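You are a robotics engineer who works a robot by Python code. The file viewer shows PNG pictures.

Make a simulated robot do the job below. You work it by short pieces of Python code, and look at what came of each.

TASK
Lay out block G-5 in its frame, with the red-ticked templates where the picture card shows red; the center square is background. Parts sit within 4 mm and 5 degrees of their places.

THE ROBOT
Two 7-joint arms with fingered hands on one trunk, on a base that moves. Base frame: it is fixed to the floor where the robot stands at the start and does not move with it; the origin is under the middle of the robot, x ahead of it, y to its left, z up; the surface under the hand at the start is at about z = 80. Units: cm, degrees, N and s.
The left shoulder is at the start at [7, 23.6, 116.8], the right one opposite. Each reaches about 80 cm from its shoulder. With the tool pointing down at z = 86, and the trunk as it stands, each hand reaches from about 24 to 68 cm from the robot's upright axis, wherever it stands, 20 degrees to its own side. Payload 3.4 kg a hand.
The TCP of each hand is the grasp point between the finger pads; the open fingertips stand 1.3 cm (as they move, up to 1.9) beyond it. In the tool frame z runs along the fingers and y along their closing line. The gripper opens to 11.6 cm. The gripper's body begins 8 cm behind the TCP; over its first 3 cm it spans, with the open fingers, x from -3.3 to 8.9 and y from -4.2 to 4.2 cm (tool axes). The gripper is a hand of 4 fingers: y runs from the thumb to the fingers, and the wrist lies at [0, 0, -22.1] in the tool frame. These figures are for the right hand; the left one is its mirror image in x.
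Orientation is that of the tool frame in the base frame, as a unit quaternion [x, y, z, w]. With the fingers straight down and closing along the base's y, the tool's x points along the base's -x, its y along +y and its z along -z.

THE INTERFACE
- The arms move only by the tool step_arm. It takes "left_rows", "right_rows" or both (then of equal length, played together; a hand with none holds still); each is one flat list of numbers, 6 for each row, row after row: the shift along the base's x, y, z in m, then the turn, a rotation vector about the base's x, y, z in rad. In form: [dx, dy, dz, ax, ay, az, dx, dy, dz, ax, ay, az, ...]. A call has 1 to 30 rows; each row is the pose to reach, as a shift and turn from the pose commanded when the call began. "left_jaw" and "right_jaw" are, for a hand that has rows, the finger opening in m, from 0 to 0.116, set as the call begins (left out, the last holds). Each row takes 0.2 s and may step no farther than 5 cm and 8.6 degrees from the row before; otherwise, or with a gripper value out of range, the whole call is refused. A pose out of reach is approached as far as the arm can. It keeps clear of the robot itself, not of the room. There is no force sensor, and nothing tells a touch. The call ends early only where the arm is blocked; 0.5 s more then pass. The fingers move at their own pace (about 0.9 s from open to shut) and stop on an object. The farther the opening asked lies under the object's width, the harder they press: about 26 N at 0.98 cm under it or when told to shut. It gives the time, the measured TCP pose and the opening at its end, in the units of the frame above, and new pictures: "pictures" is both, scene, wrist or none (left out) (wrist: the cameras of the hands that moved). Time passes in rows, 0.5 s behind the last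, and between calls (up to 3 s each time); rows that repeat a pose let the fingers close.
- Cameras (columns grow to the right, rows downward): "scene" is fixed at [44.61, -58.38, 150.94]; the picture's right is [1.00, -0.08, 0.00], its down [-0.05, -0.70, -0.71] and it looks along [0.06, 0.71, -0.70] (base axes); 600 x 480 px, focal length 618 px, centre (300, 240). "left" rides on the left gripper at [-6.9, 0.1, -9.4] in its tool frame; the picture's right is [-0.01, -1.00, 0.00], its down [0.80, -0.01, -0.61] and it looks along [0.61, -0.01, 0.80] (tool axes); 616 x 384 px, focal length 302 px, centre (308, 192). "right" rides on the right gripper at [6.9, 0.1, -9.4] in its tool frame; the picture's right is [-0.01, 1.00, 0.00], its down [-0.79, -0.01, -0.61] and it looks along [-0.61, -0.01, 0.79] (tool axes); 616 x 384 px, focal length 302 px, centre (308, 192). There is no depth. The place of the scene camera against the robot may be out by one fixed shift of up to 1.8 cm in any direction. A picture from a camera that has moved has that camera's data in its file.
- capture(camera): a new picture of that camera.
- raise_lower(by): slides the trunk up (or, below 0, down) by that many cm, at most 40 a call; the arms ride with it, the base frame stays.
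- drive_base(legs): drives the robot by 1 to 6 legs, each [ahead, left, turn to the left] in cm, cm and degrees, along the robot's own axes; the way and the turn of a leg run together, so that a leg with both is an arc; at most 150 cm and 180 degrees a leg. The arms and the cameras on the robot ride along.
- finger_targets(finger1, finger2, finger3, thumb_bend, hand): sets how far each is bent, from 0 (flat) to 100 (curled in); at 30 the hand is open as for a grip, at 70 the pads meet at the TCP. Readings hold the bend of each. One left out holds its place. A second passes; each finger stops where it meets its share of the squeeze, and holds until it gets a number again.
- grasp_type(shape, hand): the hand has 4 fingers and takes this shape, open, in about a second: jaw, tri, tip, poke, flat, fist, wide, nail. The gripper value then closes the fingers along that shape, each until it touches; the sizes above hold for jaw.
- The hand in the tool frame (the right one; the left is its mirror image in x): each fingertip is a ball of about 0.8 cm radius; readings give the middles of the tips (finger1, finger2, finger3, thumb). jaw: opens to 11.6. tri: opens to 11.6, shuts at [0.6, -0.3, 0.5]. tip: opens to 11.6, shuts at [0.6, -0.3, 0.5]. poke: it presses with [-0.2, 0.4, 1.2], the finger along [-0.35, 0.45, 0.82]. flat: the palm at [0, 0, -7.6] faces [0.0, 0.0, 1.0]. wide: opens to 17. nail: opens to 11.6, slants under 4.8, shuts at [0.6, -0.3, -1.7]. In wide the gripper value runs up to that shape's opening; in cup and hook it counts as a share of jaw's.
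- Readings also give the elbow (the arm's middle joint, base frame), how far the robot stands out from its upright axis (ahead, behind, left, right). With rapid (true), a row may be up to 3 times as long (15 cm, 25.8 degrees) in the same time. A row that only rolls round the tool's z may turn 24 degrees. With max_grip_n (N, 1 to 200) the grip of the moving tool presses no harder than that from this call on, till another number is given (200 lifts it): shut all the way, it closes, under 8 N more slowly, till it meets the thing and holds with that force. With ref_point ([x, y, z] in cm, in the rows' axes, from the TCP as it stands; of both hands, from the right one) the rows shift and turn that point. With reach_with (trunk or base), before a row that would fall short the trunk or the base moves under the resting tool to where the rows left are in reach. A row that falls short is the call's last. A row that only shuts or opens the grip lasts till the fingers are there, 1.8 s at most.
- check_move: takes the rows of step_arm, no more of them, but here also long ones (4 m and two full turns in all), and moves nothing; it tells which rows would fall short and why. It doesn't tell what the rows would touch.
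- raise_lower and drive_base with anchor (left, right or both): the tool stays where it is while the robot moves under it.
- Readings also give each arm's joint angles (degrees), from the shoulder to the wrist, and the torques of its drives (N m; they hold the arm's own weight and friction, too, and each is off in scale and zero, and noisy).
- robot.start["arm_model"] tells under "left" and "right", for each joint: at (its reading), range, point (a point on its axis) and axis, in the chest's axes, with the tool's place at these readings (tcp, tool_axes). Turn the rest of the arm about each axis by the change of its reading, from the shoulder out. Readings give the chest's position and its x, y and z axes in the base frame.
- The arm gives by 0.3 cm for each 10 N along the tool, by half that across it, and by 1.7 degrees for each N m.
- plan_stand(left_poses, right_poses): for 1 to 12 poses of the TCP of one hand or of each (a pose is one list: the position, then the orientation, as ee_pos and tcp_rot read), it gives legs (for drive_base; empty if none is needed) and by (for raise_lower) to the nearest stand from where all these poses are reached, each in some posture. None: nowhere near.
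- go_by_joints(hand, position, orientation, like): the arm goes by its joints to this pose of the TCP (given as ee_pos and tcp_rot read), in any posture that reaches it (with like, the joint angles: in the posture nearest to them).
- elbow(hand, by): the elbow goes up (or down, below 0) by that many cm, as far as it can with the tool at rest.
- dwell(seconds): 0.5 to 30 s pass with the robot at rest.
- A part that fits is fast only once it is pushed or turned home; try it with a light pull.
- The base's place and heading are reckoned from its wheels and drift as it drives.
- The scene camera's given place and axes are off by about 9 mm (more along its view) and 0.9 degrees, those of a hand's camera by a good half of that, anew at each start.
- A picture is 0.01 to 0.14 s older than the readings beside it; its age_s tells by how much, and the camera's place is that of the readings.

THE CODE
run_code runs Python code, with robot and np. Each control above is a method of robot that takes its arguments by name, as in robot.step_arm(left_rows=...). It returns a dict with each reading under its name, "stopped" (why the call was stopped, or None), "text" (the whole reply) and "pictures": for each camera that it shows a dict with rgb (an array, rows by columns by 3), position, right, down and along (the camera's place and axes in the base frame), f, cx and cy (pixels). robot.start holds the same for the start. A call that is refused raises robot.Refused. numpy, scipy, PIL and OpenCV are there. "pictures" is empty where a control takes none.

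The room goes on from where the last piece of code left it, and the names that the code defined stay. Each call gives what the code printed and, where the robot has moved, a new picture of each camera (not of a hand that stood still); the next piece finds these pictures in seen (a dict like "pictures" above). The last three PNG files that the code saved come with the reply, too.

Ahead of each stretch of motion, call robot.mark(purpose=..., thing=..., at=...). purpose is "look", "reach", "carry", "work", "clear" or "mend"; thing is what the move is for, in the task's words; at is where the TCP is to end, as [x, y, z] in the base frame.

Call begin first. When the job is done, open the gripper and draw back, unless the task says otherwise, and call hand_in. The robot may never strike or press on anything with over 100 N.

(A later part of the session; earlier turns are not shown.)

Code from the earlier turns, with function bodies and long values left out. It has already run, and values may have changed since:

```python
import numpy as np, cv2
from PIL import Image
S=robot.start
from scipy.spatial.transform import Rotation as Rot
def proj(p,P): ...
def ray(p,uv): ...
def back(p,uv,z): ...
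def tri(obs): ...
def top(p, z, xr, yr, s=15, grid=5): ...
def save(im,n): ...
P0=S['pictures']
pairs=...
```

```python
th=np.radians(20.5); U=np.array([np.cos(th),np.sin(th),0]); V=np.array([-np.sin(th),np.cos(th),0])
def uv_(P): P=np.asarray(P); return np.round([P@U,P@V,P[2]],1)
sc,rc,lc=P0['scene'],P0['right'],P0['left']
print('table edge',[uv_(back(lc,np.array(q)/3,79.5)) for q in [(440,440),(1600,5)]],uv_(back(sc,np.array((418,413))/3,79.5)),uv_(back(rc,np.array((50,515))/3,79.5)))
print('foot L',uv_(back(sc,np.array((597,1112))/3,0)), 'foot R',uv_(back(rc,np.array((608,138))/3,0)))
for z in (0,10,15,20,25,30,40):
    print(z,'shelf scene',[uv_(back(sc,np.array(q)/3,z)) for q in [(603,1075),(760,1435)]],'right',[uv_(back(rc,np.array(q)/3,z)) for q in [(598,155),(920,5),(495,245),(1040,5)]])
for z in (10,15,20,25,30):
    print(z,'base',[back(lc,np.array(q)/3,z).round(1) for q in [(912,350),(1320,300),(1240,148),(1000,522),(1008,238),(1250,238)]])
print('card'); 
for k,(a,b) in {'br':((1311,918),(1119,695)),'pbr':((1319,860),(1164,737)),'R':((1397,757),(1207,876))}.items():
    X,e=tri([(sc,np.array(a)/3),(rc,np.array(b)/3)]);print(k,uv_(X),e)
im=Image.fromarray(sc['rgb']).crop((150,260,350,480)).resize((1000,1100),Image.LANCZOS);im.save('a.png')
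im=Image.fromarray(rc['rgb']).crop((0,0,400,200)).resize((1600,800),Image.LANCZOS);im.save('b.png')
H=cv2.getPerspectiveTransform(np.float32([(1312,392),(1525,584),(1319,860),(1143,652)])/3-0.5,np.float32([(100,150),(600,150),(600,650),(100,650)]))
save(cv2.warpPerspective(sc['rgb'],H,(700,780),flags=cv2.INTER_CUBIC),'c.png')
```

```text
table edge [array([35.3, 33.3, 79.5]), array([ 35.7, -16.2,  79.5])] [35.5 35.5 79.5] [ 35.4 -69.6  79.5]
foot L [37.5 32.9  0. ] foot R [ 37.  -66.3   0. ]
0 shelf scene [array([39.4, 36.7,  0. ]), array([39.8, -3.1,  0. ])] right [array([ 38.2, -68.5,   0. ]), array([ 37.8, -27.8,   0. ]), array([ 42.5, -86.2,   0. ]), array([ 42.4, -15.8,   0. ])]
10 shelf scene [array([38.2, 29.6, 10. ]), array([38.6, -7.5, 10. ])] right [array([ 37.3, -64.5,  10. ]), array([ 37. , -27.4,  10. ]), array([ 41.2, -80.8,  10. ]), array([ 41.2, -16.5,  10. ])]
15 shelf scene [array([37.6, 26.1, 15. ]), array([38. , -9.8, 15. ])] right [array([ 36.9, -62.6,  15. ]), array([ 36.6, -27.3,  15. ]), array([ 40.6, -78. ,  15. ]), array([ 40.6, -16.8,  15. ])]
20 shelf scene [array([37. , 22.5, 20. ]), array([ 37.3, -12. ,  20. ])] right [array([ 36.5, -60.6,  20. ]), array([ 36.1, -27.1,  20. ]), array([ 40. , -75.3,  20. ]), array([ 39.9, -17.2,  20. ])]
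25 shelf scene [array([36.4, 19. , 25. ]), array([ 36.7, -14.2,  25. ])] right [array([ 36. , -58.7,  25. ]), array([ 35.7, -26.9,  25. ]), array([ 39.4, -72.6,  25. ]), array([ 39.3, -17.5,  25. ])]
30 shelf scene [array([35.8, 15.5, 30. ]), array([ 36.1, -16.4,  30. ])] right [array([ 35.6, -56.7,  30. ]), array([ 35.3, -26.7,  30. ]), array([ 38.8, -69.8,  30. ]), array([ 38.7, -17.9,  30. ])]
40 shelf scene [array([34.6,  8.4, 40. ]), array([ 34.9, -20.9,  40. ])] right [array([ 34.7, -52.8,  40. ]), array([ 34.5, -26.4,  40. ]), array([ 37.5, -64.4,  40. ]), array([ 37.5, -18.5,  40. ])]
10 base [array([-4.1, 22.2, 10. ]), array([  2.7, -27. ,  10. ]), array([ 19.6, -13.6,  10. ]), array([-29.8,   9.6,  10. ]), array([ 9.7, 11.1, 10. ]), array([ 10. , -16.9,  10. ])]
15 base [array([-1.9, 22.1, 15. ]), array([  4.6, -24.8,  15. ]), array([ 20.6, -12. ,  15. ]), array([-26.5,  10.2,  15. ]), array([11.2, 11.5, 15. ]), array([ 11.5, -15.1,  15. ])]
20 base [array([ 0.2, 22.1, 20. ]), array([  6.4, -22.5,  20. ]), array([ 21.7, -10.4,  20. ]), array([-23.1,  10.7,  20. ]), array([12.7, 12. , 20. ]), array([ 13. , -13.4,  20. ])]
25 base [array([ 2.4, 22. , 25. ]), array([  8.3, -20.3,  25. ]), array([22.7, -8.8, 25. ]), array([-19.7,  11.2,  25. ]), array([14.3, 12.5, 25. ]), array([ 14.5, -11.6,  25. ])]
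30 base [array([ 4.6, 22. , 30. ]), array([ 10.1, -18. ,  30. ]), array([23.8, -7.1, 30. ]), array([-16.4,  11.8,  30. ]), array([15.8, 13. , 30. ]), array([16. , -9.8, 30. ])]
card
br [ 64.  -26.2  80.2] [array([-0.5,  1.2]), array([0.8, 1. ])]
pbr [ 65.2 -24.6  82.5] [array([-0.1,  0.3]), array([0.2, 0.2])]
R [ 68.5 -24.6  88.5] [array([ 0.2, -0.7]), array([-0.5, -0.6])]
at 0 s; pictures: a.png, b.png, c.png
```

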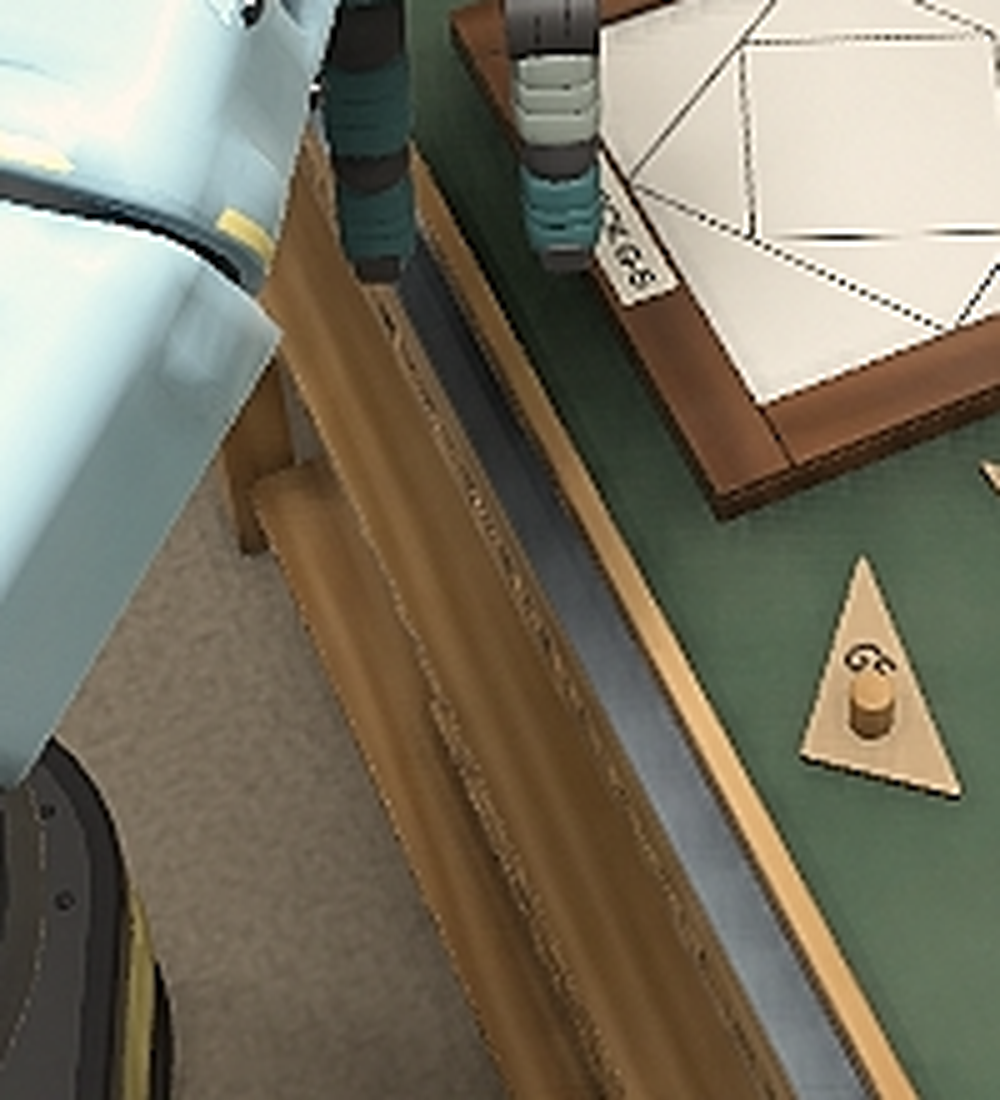

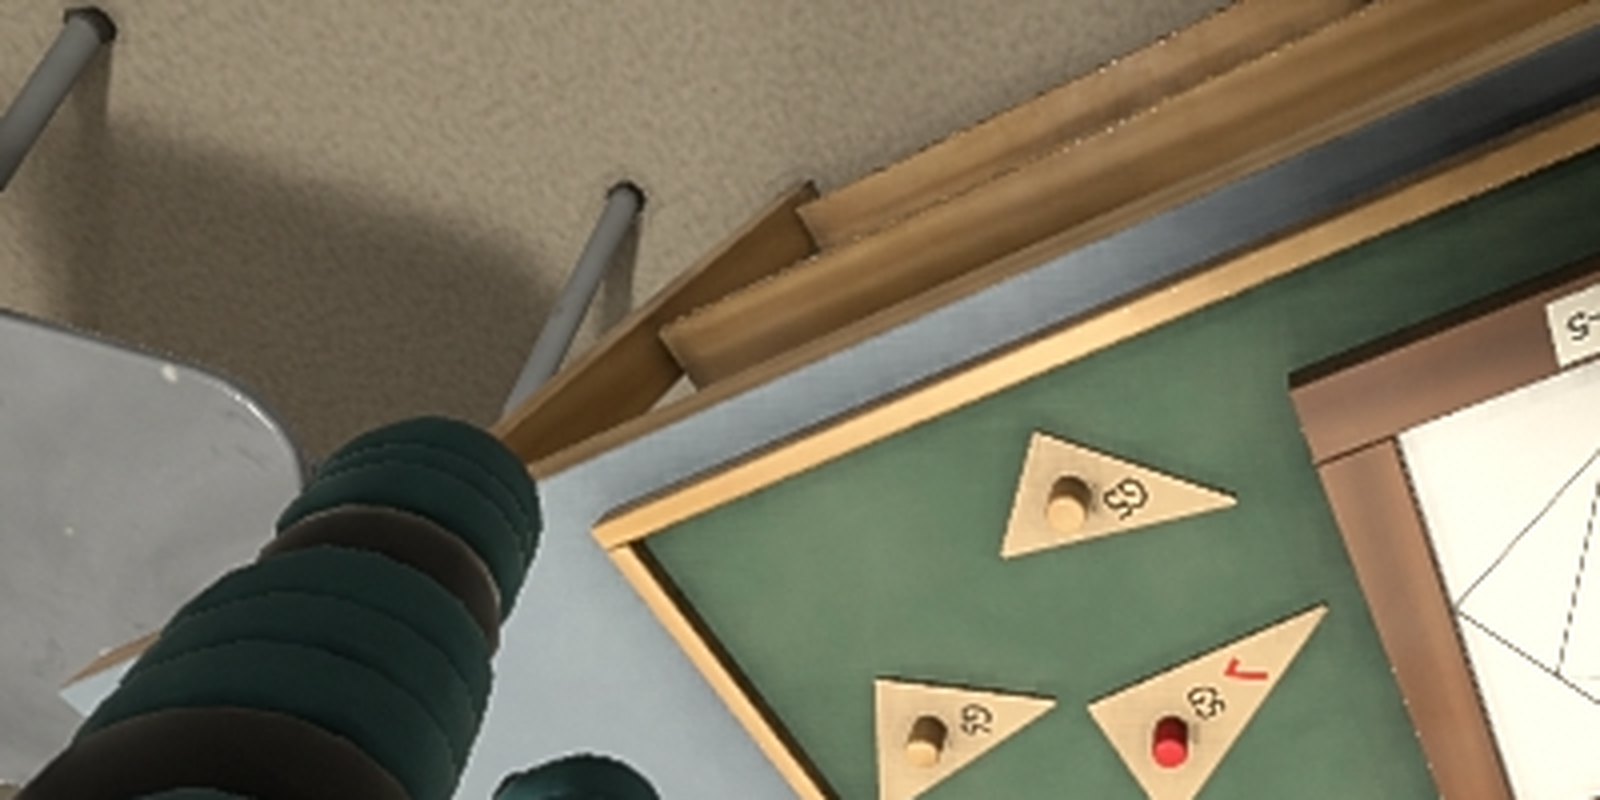

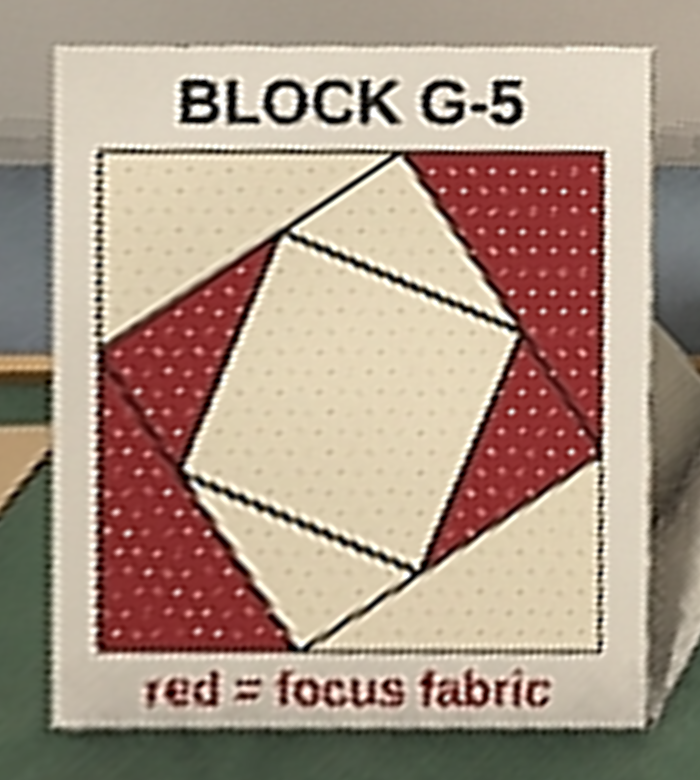

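```python
print('bin',uv_(back(lc,np.array((1590,420))/3,0)),'stool',uv_(back(rc,np.array((470,148))/3,0)),uv_(back(rc,np.array((65,18))/3,0)))
goal=9.5*U[:2]-16.3*V[:2]; d=goal-np.array([0.11,-0.19]); h=th/2
leg=np.array([[np.cos(h),np.sin(h)],[-np.sin(h),np.cos(h)]])@d/(np.sin(h)/h)
print(goal,leg)
Rz=lambda a: Rot.from_euler('z',a,degrees=True)
endR=np.r_[goal,0]+Rz(20.5).apply(np.array(S['right_ee_pos'])-[0.11,-0.19,0])
robot.mark(purpose='reach',thing='G5 templates',at=[float(x) for x in endR.round(1)])
r=robot.drive_base(legs=[[float(leg[0]),float(leg[1]),20.5]])
print(r['text'])
```

```text
bin [-43.4 -64.1  -0. ] stool [ 32.2 -82.    0. ] [   5.8 -114.5    0. ]
[ 14.60676611 -11.94078656] [ 12.23961265 -14.21857848]
t: 2.2
left_ee_pos: [40.19, 19.99, 107.67]
left_tcp_rot: [-0.174, 0.985, -0.001, -0.001]
left_opening: 11.61
left_shape: jaw
left_bend: [30.0, 30.0, 30.0, 30.0]
left_fingertips: [[-1.92, 6.57, 0.47], [1.89, 6.63, 0.47], [1.85, -6.6, 0.47], [-1.96, -6.63, 0.54]]
left_joint angles: [82.4, 58.7, -54.6, 127.0, -75.0, 115.2, -19.6]
left_joint torques: [10.26, 0.81, 6.1, -1.62, -0.15, -0.06, -0.11]
left_elbow: [20.53, 39.09, 115.88]
right_ee_pos: [57.7, -9.19, 104.99]
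right_tcp_rot: [-0.174, 0.985, -0.001, 0.0]
right_opening: 11.61
right_shape: jaw
right_bend: [30.0, 30.0, 30.0, 30.0]
right_fingertips: [[1.88, 6.63, 0.54], [-1.94, 6.55, 0.49], [-1.93, -6.53, 0.38], [1.93, -6.58, 0.5]]
right_joint angles: [80.2, 36.1, -60.2, 110.6, -89.2, 115.2, 162.6]
right_joint torques: [9.94, 0.31, 5.36, -0.04, -0.03, 0.08, -0.06]
right_elbow: [55.8, -36.75, 114.37]
trunk travel left (down, up): [-67.5, 26.5]
robot x, y, heading: [14.65, -11.9, 20.1]
stands out: [46.1, 26.3, 53.0, 44.8]
chest position: [14.51, -11.73, 116.82]
chest axes: [[0.9394, 0.3429, -0.0021], [-0.3429, 0.9394, -0.0007], [0.0018, 0.0014, 1.0]]
at 2 s; pictures: scene, right, left
```

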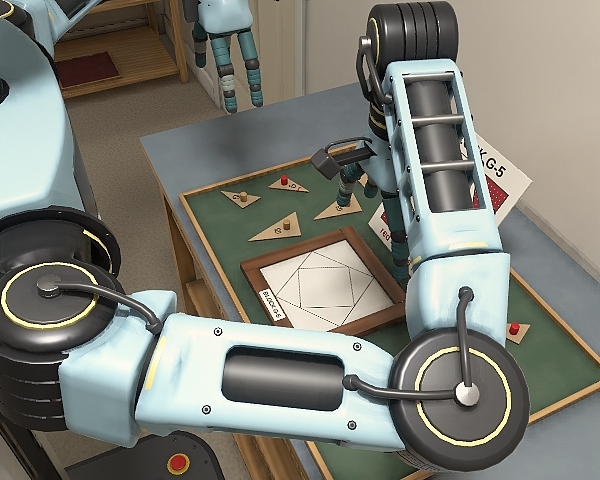

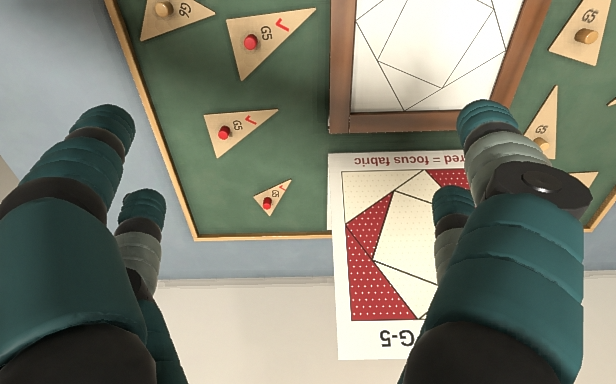

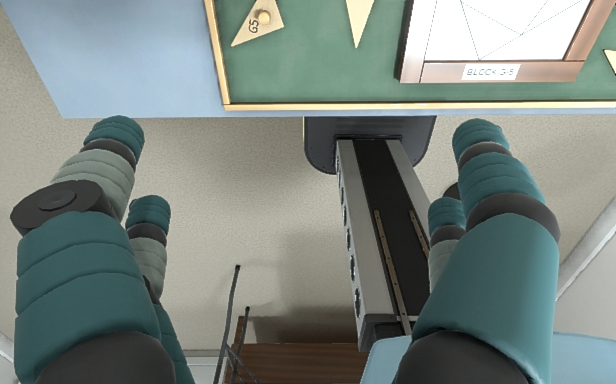

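```python
P1=dict(seen); R1=r
for k,p in P1.items():
    print(k,{a:b for a,b in p.items() if a!='rgb'})
save(top(P1['scene'],80.5,(30,90),(-30,42),s=20),'ts.png')
save(top(P1['right'],80.5,(30,90),(-30,42),s=20),'tr.png')
save(top(P1['left'],80.5,(30,90),(-30,42),s=20),'tl.png')
```

```text
scene {'position': array([ 44.61, -58.39, 150.94]), 'right': array([ 0.9969, -0.0782,  0.    ]), 'down': array([-0.0548, -0.698 , -0.714 ]), 'along': array([ 0.0559,  0.7118, -0.7001]), 'f': 618.3, 'cx': 300.0, 'cy': 240.0, 'age_s': 0.043}
right {'position': array([ 51.22, -11.45, 114.54]), 'right': array([-0.3328,  0.943 , -0.0013]), 'down': array([0.75  , 0.2656, 0.6058]), 'along': array([ 0.5716,  0.2006, -0.7957]), 'f': 302.2, 'cx': 308.0, 'cy': 192.0, 'age_s': 0.051}
left {'position': array([ 46.79,  22.49, 117.25]), 'right': array([ 3.516e-01, -9.362e-01,  7.000e-04]), 'down': array([-0.7432, -0.2785,  0.6084]), 'along': array([-0.5694, -0.2145, -0.7937]), 'f': 302.2, 'cx': 308.0, 'cy': 192.0, 'age_s': 0.043}
at 2 s; pictures: ts.png, tr.png, tl.png
```

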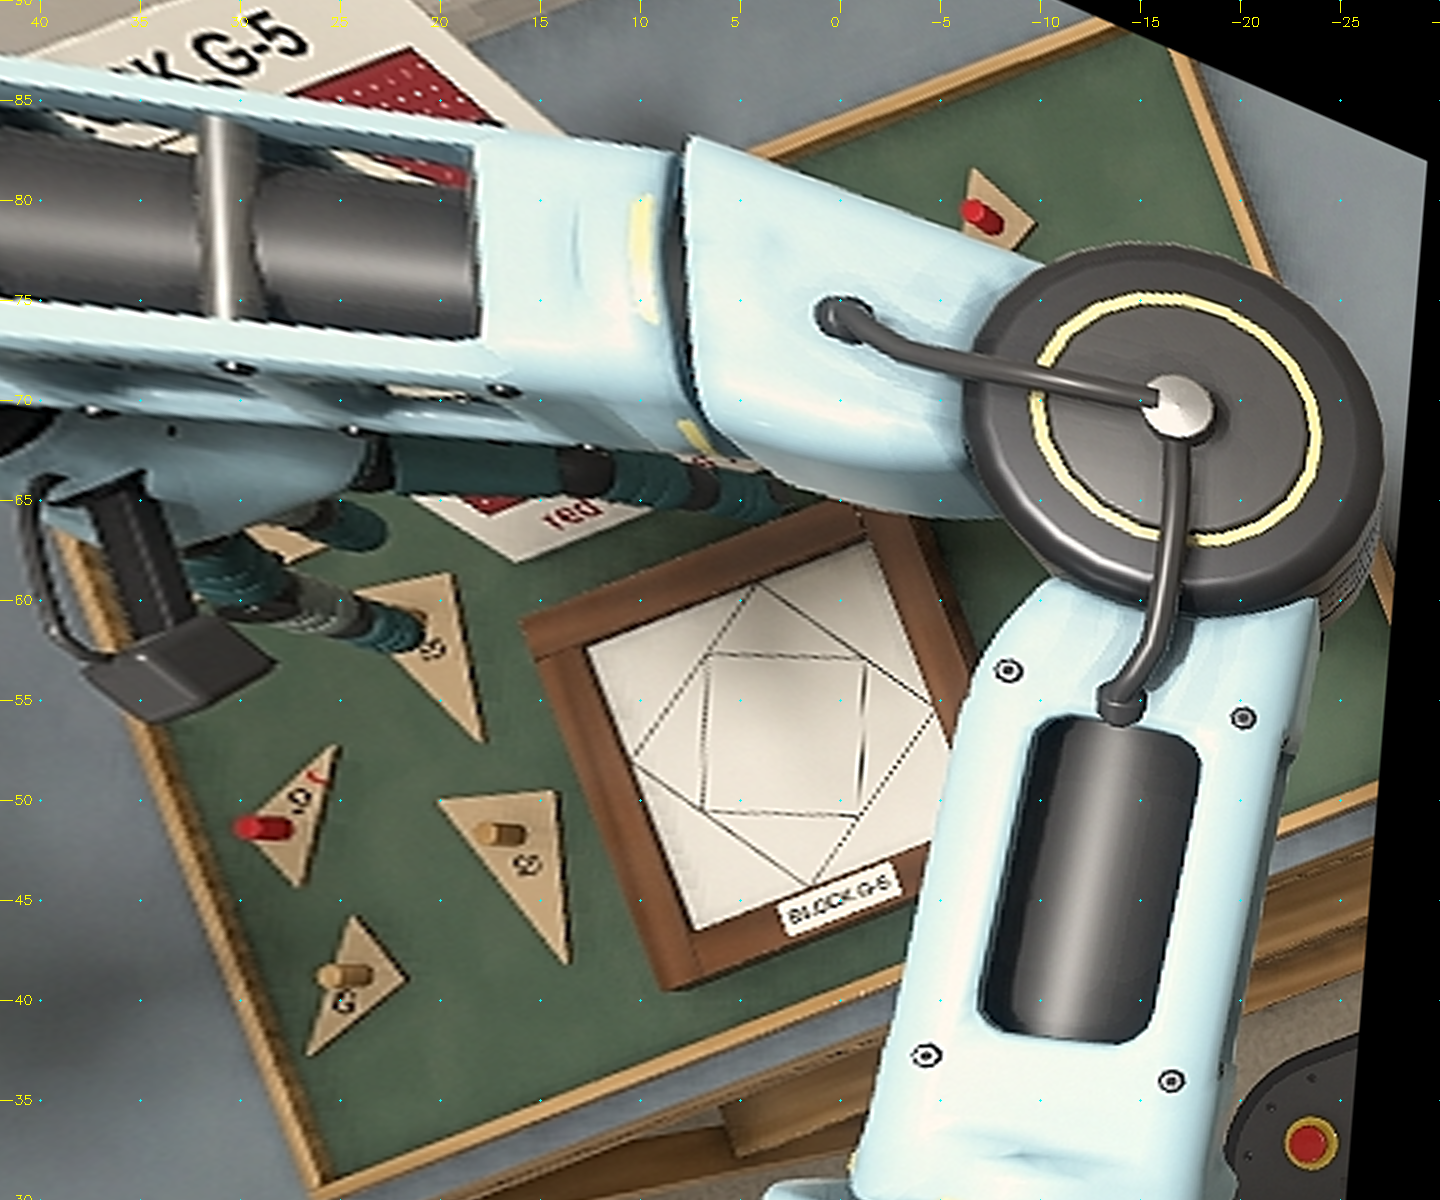

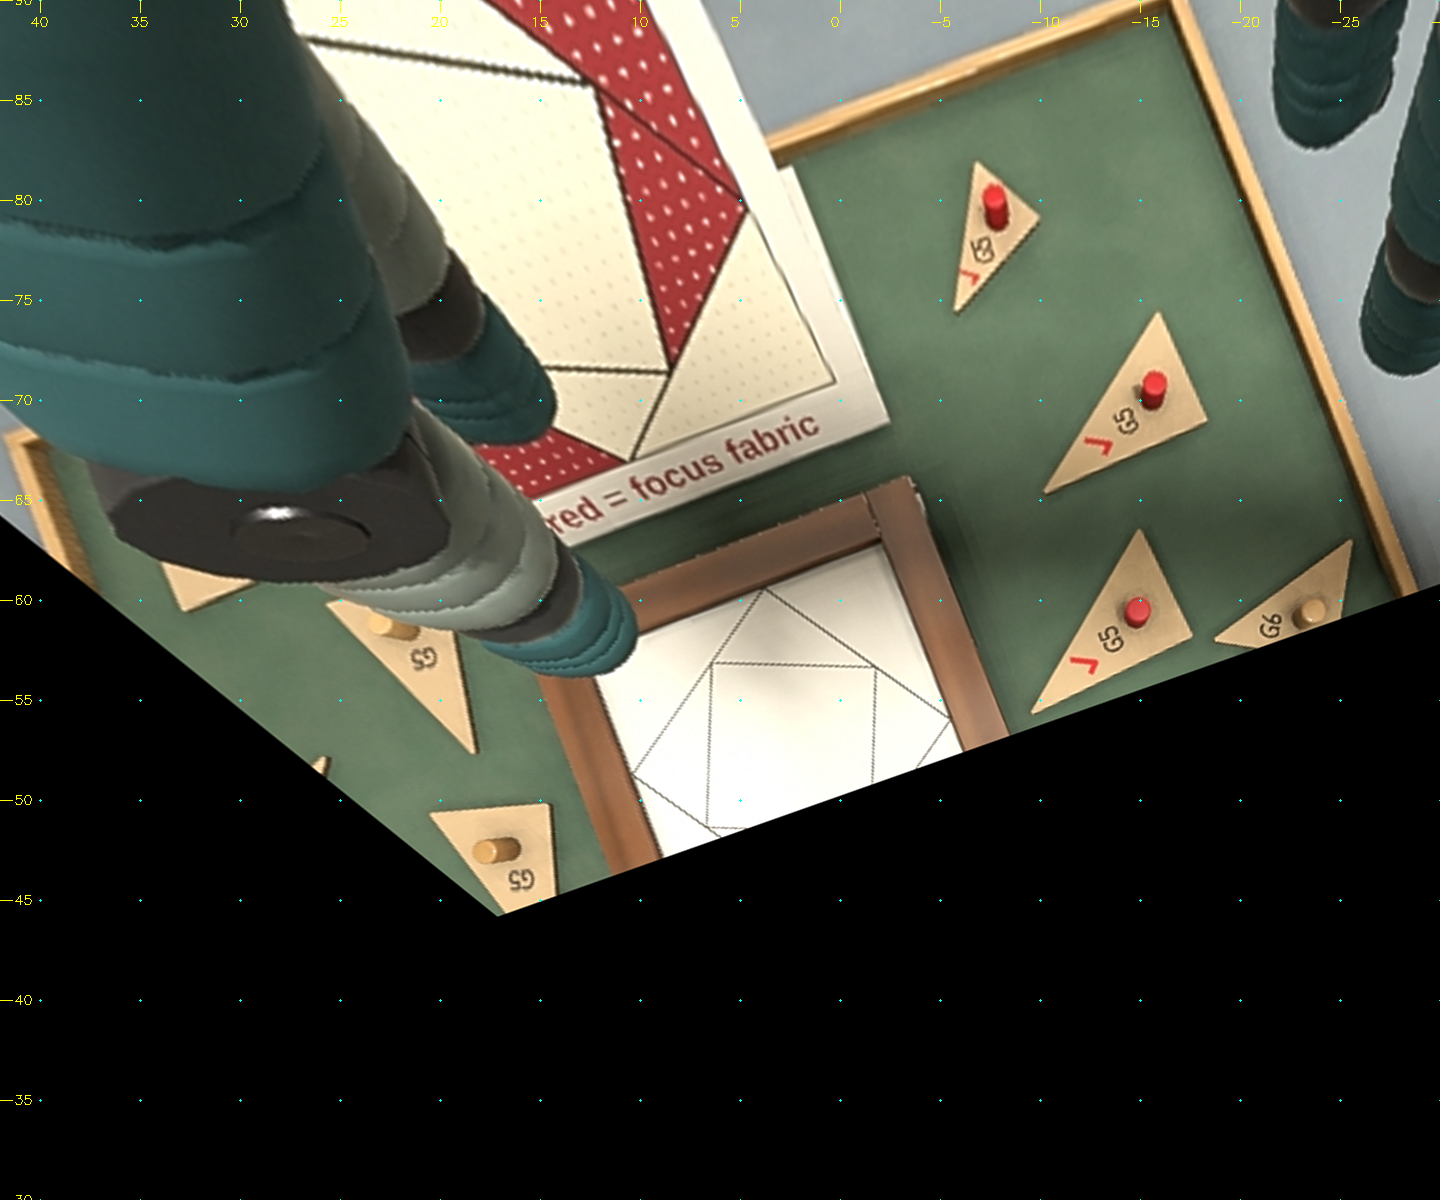

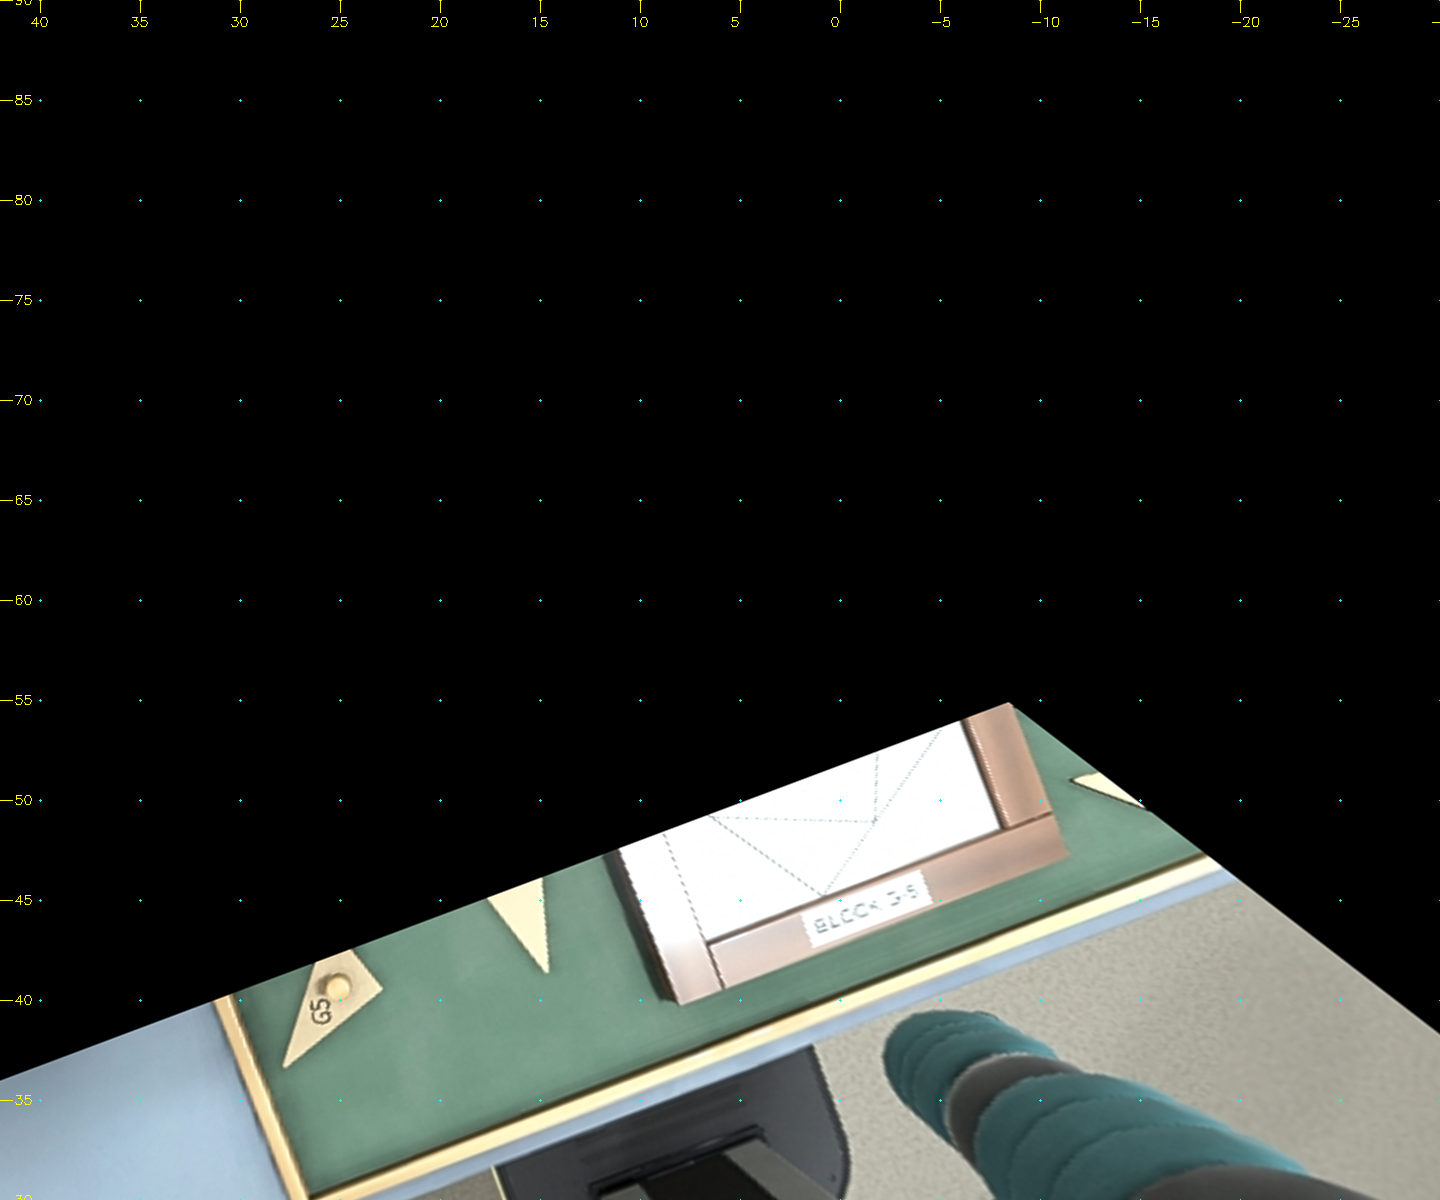

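```python
robot.mark(purpose='reach',thing='red-ticked large template',at=[59.0,-14.5,82.3])
r=robot.grasp_type(shape='tip',hand='right')
print(r['text'])
```

```text
t: 3.1
left_ee_pos: [40.31, 20.11, 107.7]
left_tcp_rot: [-0.174, 0.985, -0.001, -0.001]
left_opening: 11.61
left_shape: jaw
left_bend: [30.0, 30.0, 30.0, 30.0]
left_fingertips: [[-1.92, 6.57, 0.47], [1.89, 6.63, 0.47], [1.85, -6.6, 0.47], [-1.96, -6.63, 0.54]]
left_joint angles: [82.4, 58.7, -54.7, 127.0, -75.0, 115.2, -19.6]
left_joint torques: [10.53, 0.76, 6.54, -1.21, -0.08, -0.04, -0.05]
left_elbow: [20.53, 39.09, 115.88]
right_ee_pos: [57.78, -9.16, 104.83]
right_tcp_rot: [-0.173, 0.985, 0.0, -0.001]
right_opening: 11.61
right_shape: tip
right_bend: [30.0, 30.0, 30.0, 30.0]
right_fingertips: [[1.88, 6.63, 0.54], [-1.94, 6.55, 0.49], [-1.93, -6.53, 0.38], [1.93, -6.58, 0.5]]
right_joint angles: [80.2, 36.1, -60.2, 110.6, -89.2, 115.2, 162.5]
right_joint torques: [9.91, 0.39, 5.35, 0.06, 0.12, 0.09, 0.0]
right_elbow: [55.8, -36.75, 114.37]
trunk travel left (down, up): [-67.5, 26.5]
robot x, y, heading: [14.65, -11.91, 20.1]
stands out: [46.2, 26.3, 53.0, 44.8]
chest position: [14.61, -11.82, 116.79]
chest axes: [[0.9393, 0.343, -0.0026], [-0.343, 0.9393, -0.0004], [0.0024, 0.0013, 1.0]]
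at 3 s; pictures: scene
```

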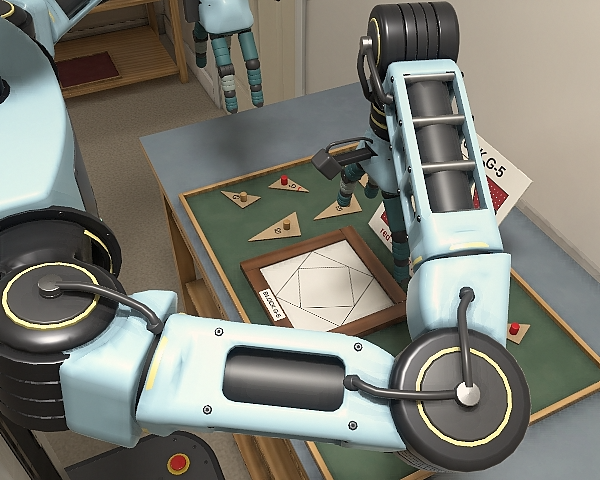

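```python
Q0=Rot.from_quat([0,1,0,0])
def Rt(psi): return Rz(psi)*Q0
def yaw_of(q):
    x=Rot.from_quat(q).apply([0,1,0]); return np.degrees(np.arctan2(-x[0],x[1]))
cmd={'right':[ (np.array(r['right_ee_pos'])+np.array(R1['right_ee_pos']))/2, 20.0],
     'left':[ (np.array(r['left_ee_pos'])+np.array(R1['left_ee_pos']))/2, 20.04]}
LOG=[]   # every picture with the readings
def keep(tag,r,hands):
    for k,p in r['pictures'].items():
        e=dict(p); e['cam']=k; e['tag']=tag
        if k!='scene':
            e['ee']=np.array(r[k+'_ee_pos']); e['q']=np.array(r[k+'_tcp_rot']); e['cmd']=(cmd[k][0].copy(),cmd[k][1]); e['tips']=np.array(r[k+'_fingertips'])
        LOG.append(e)
def path(hand,wps,step=3.5,dang=8.0,n=None,ease=True):
    """smooth path through waypoints (x,y,z,yaw); corners rounded slightly"""
    pts=np.array([np.r_[cmd[hand][0],cmd[hand][1]]]+[np.array(w,float) for w in wps])
    d=np.diff(pts,axis=0); L=np.maximum(np.maximum(np.linalg.norm(d[:,:3],axis=1)/step,np.abs(d[:,3])/dang),1e-6)
    s=np.r_[0,np.cumsum(L)]
    N=n or max(1,int(np.ceil(s[-1]*(1.0 if not ease else 1.0)+(1 if ease else 0))))
    w=np.ones(N)
    if ease and N>=3: w[0]=0.55; w[-1]=0.45
    t=np.cumsum(w)/w.sum()*s[-1]
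    return np.stack([np.interp(t,s,pts[:,i]) for i in range(4)],1)
def rows_of(hand,P):
    p0,y0=cmd[hand]; out=[]
    for p in P: out+= list((p[:3]-p0)/100)+[0,0,np.radians(p[3]-y0)]
    return [float(x) for x in out]
def brief(r,h):
    q=r[h+'_tcp_rot']; z=Rot.from_quat(q).apply([0,0,1])
    print(h,'t',r['t'],'stopped',r['stopped'],'pos',r[h+'_ee_pos'],'cmd',cmd[h][0].round(2),'yaw %.2f cmd %.2f'%(yaw_of(q),cmd[h][1]),'tilt',np.degrees(z[:2]).round(2),'open',r[h+'_opening'])
    print('  tips',r[h+'_fingertips'],'bend',r[h+'_bend']); print('  joints',r[h+'_joint angles'],'elbow',r[h+'_elbow'],'chest',r['chest position'])
def play(tag,paths,jaw={},pictures='both',**kw):
    a={}
    n=max(len(P) for P in paths.values())
    for h,P in paths.items():
        P=np.asarray(P); P=np.vstack([P]+[P[-1:]]*(n-len(P))); a[h+'_rows']=rows_of(h,P)
        if h in jaw: a[h+'_jaw']=jaw[h]/100
    if pictures: a['pictures']=pictures
    r=robot.step_arm(**a,**kw)
    for h,P in paths.items():
        cmd[h]=[np.array(P[-1][:3],float),float(P[-1][3])]; brief(r,h)
    if r['stopped']: print(r['text'])
    keep(tag,r,list(paths)); return r
for k,p in P0.items(): e=dict(p); e['cam']=k; e['tag']='start'; LOG.append(e)
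keep('drive',R1,[])
PINCH={'right':np.array([0.6,-0.3,0.5]),'left':np.array([-0.6,-0.3,0.5])}
def tcp_for(h,knob,psi): return np.asarray(knob,float)-Rt(psi).apply(PINCH[h])
t=tcp_for('right',[59.2,-14.6,88.0],25)
P=path('right',[np.r_[t,25]])
print(robot.check_move(right_rows=rows_of('right',P))['text'])
r=play('hovR1',{'right':P},jaw={'right':3.0})
```

```text
every row is in reach
right fingertips at the last pose, as now bent (base frame): [[55.1, -9.0, 88.1], [58.5, -7.4, 88.1], [64.1, -19.4, 88.1], [60.6, -21.0, 88.1]]
right t 5.4 stopped None pos [59.57, -14.17, 88.54] cmd [ 59.62 -14.07  88.5 ] yaw 24.96 cmd 25.00 tilt [ 0.02 -0.11] open 2.91
  tips [[1.89, 2.3, 0.55], [-1.88, 2.3, 0.48], [-1.81, -2.18, 0.5], [1.94, -2.33, 0.47]] bend [60.0, 60.0, 60.0, 60.0]
  joints [70.9, 52.0, -80.2, 116.2, -103.1, 90.4, 148.2] elbow [53.08, -44.06, 111.07] chest [14.67, -11.72, 117.01]
at 5 s; pictures: scene, right
```

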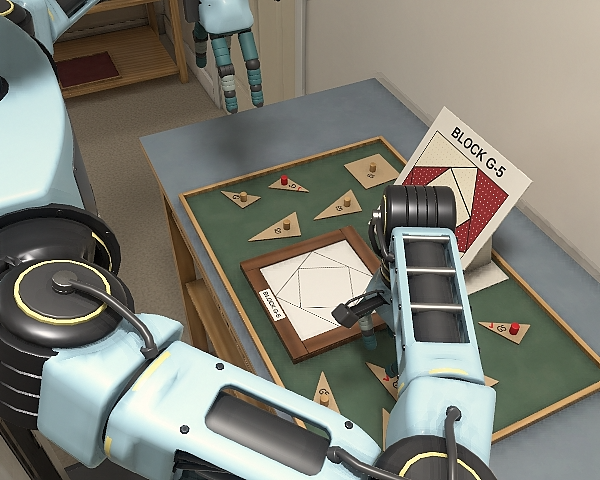

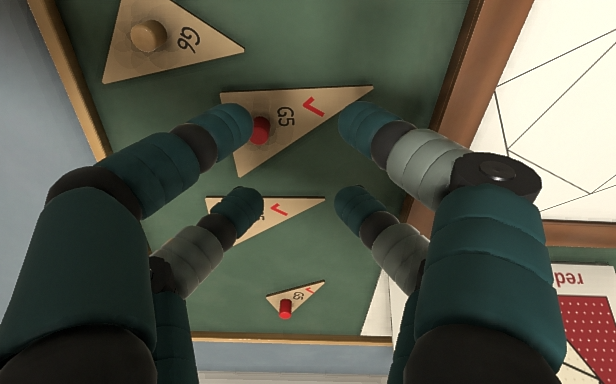

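```python
c=robot.capture(camera='right'); print(c.keys()); p2=c['pictures']['right']
print({a:b for a,b in p2.items() if a!='rgb'})
print({a:b for a,b in r['pictures']['right'].items() if a!='rgb'})
print(back(p2,[259,133],82),back(p2,[220,92],80.5),back(p2,[373,86],80.5),back(p2,[240,177],80.5))
save(top(p2,80.5,(45,85),(-30,15),s=30),'tr.png')
Image.fromarray(p2['rgb']).resize((1848,1152),Image.LANCZOS).save('a.png')
```

```text
dict_keys(['stopped', 'text', 'taken', 'pictures'])
{'position': array([ 53.27, -16.89,  98.14]), 'right': array([-0.4143,  0.9102, -0.0027]), 'down': array([0.7222, 0.3306, 0.6076]), 'along': array([ 0.5538,  0.2498, -0.7943]), 'f': 302.2, 'cx': 308.0, 'cy': 192.0, 'age_s': 0.03}
{'position': array([ 53.27, -16.89,  98.14]), 'right': array([-0.4143,  0.9102, -0.0027]), 'down': array([0.7222, 0.3306, 0.6076]), 'along': array([ 0.5538,  0.2498, -0.7943]), 'f': 302.2, 'cx': 308.0, 'cy': 192.0, 'age_s': 0.03}
[ 61.759809   -16.22366746  82.        ] [ 60.99347594 -19.10075504  80.5       ] [ 56.96894284 -11.12179581  80.5       ] [ 66.35630153 -16.27804963  80.5       ]
at 5 s; pictures: tr.png, a.png
```

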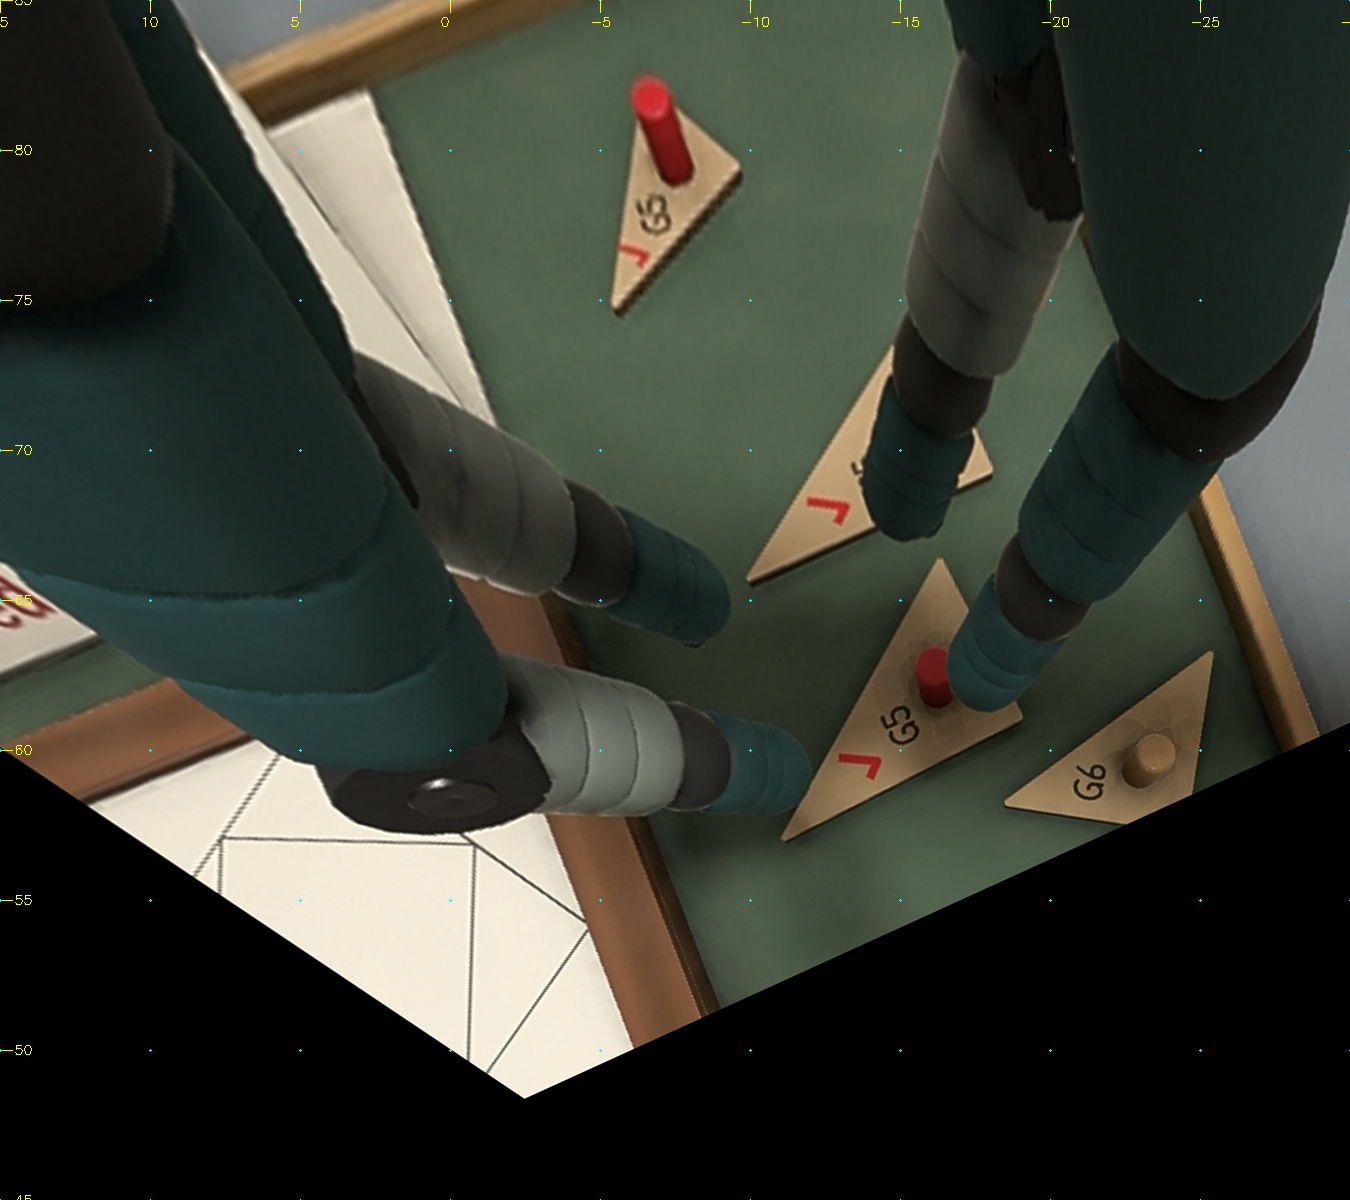

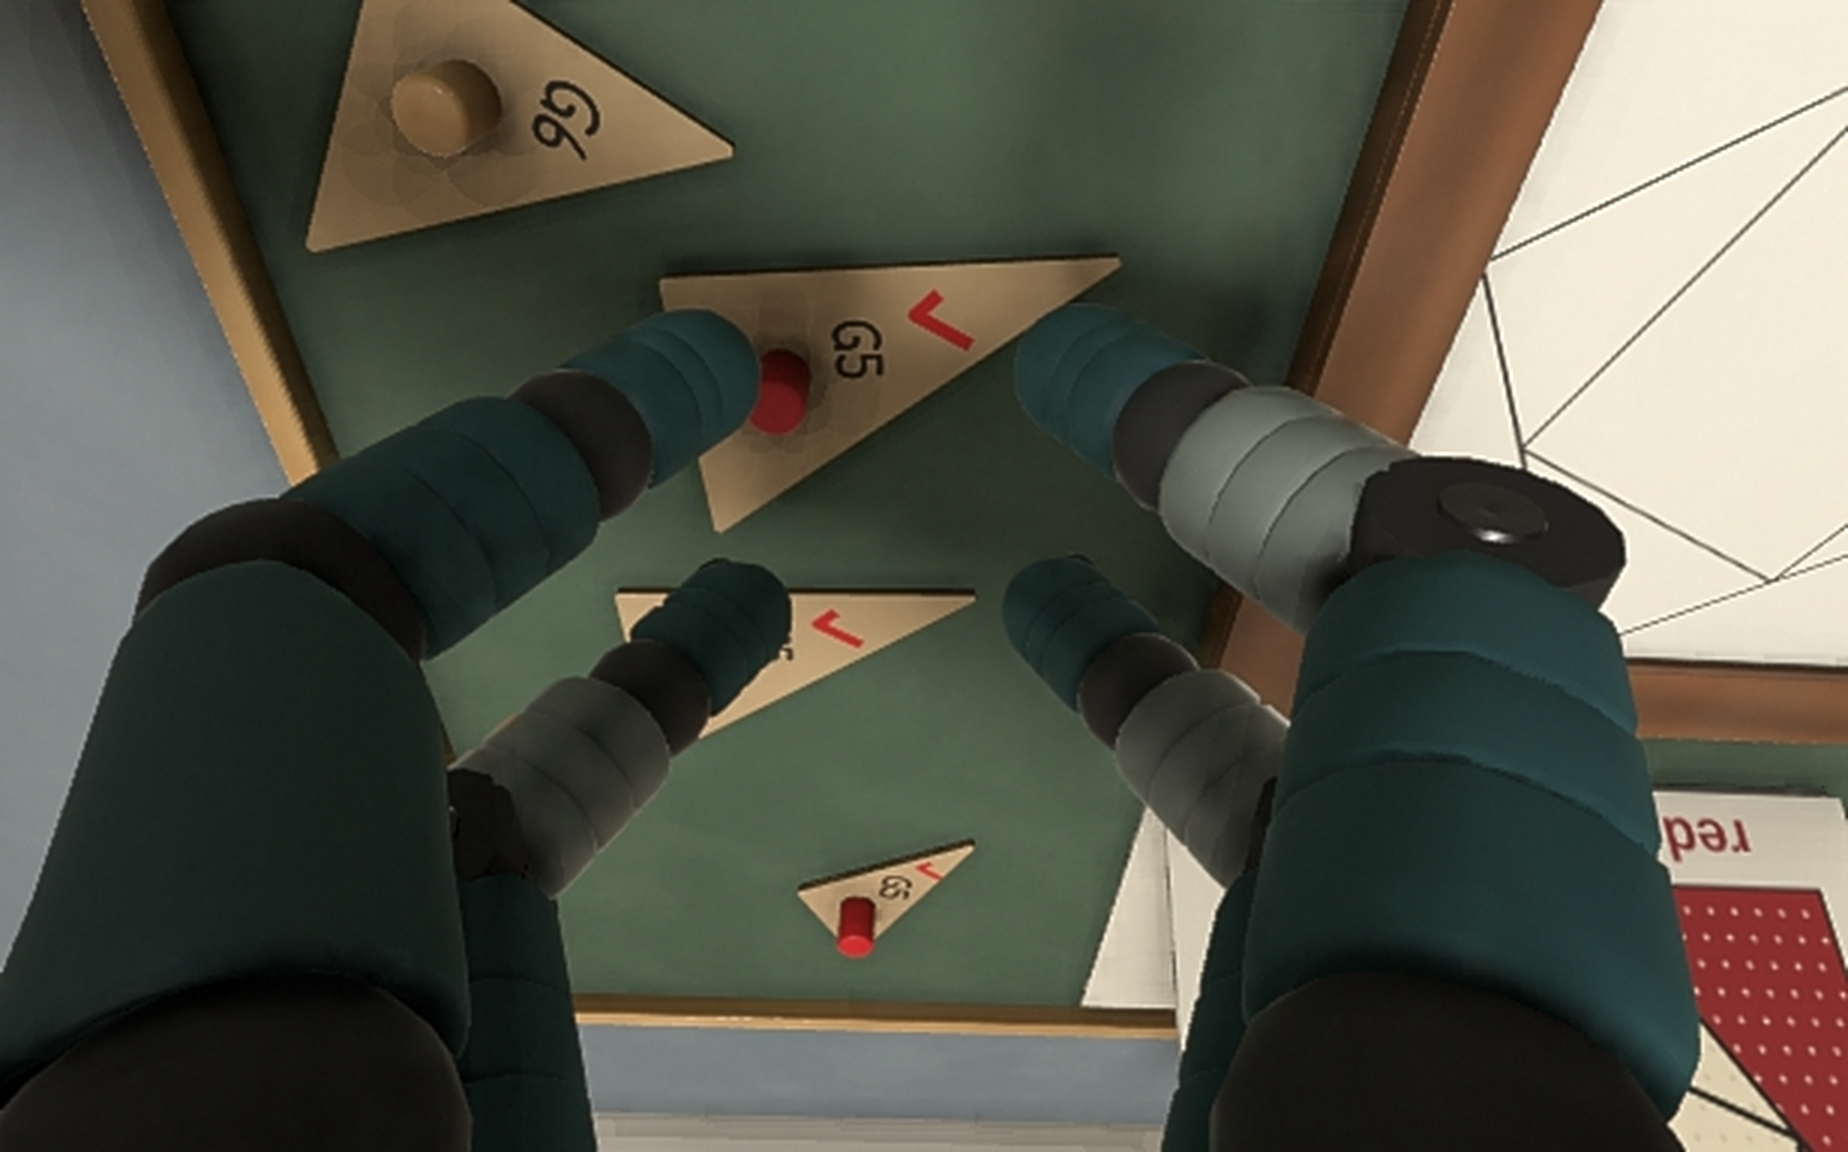

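```python
import scipy.ndimage as ndi
from scipy.optimize import least_squares
def samp(img,uv):
    uv=np.asarray(uv)
    if img.ndim==2: return ndi.map_coordinates(img,[uv[...,1]-0.5,uv[...,0]-0.5],order=1,mode='nearest')
    return np.stack([samp(img[...,c],uv) for c in range(img.shape[2])],-1)
def crop(p,box,s,name=None,pts=None,lines=None):
    x0,y0,x1,y1=box
    im=np.array(Image.fromarray(p['rgb']).crop(box).resize(((x1-x0)*s,(y1-y0)*s),Image.BICUBIC))
    for col,L in (lines or []):
        L=np.asarray(L); cv2.polylines(im,[(((L-[x0,y0])*s-0.5)*16).astype(np.int32)],False,col,1,cv2.LINE_AA,4)
    for col,L in (pts or []):
        for q in np.asarray(L).reshape(-1,2): cv2.circle(im,tuple(int(v) for v in (((q-[x0,y0])*s-0.5)*16)),24,col,-1,cv2.LINE_AA,4)
    if name: save(im,name)
    return im
crop(p2,(200,70,400,230),7,'a.png')
crop(p2,(250,265,340,330),12,'b.png')
crop(p2,(400,0,616,260),5,'c.png')
print([(i,e['cam'],e['tag']) for i,e in enumerate(LOG)])
```

```text
[(0, 'scene', 'start'), (1, 'right', 'start'), (2, 'left', 'start'), (3, 'scene', 'drive'), (4, 'scene', 'hovR1'), (5, 'right', 'hovR1')]
at 5 s; pictures: a.png, b.png, c.png
```

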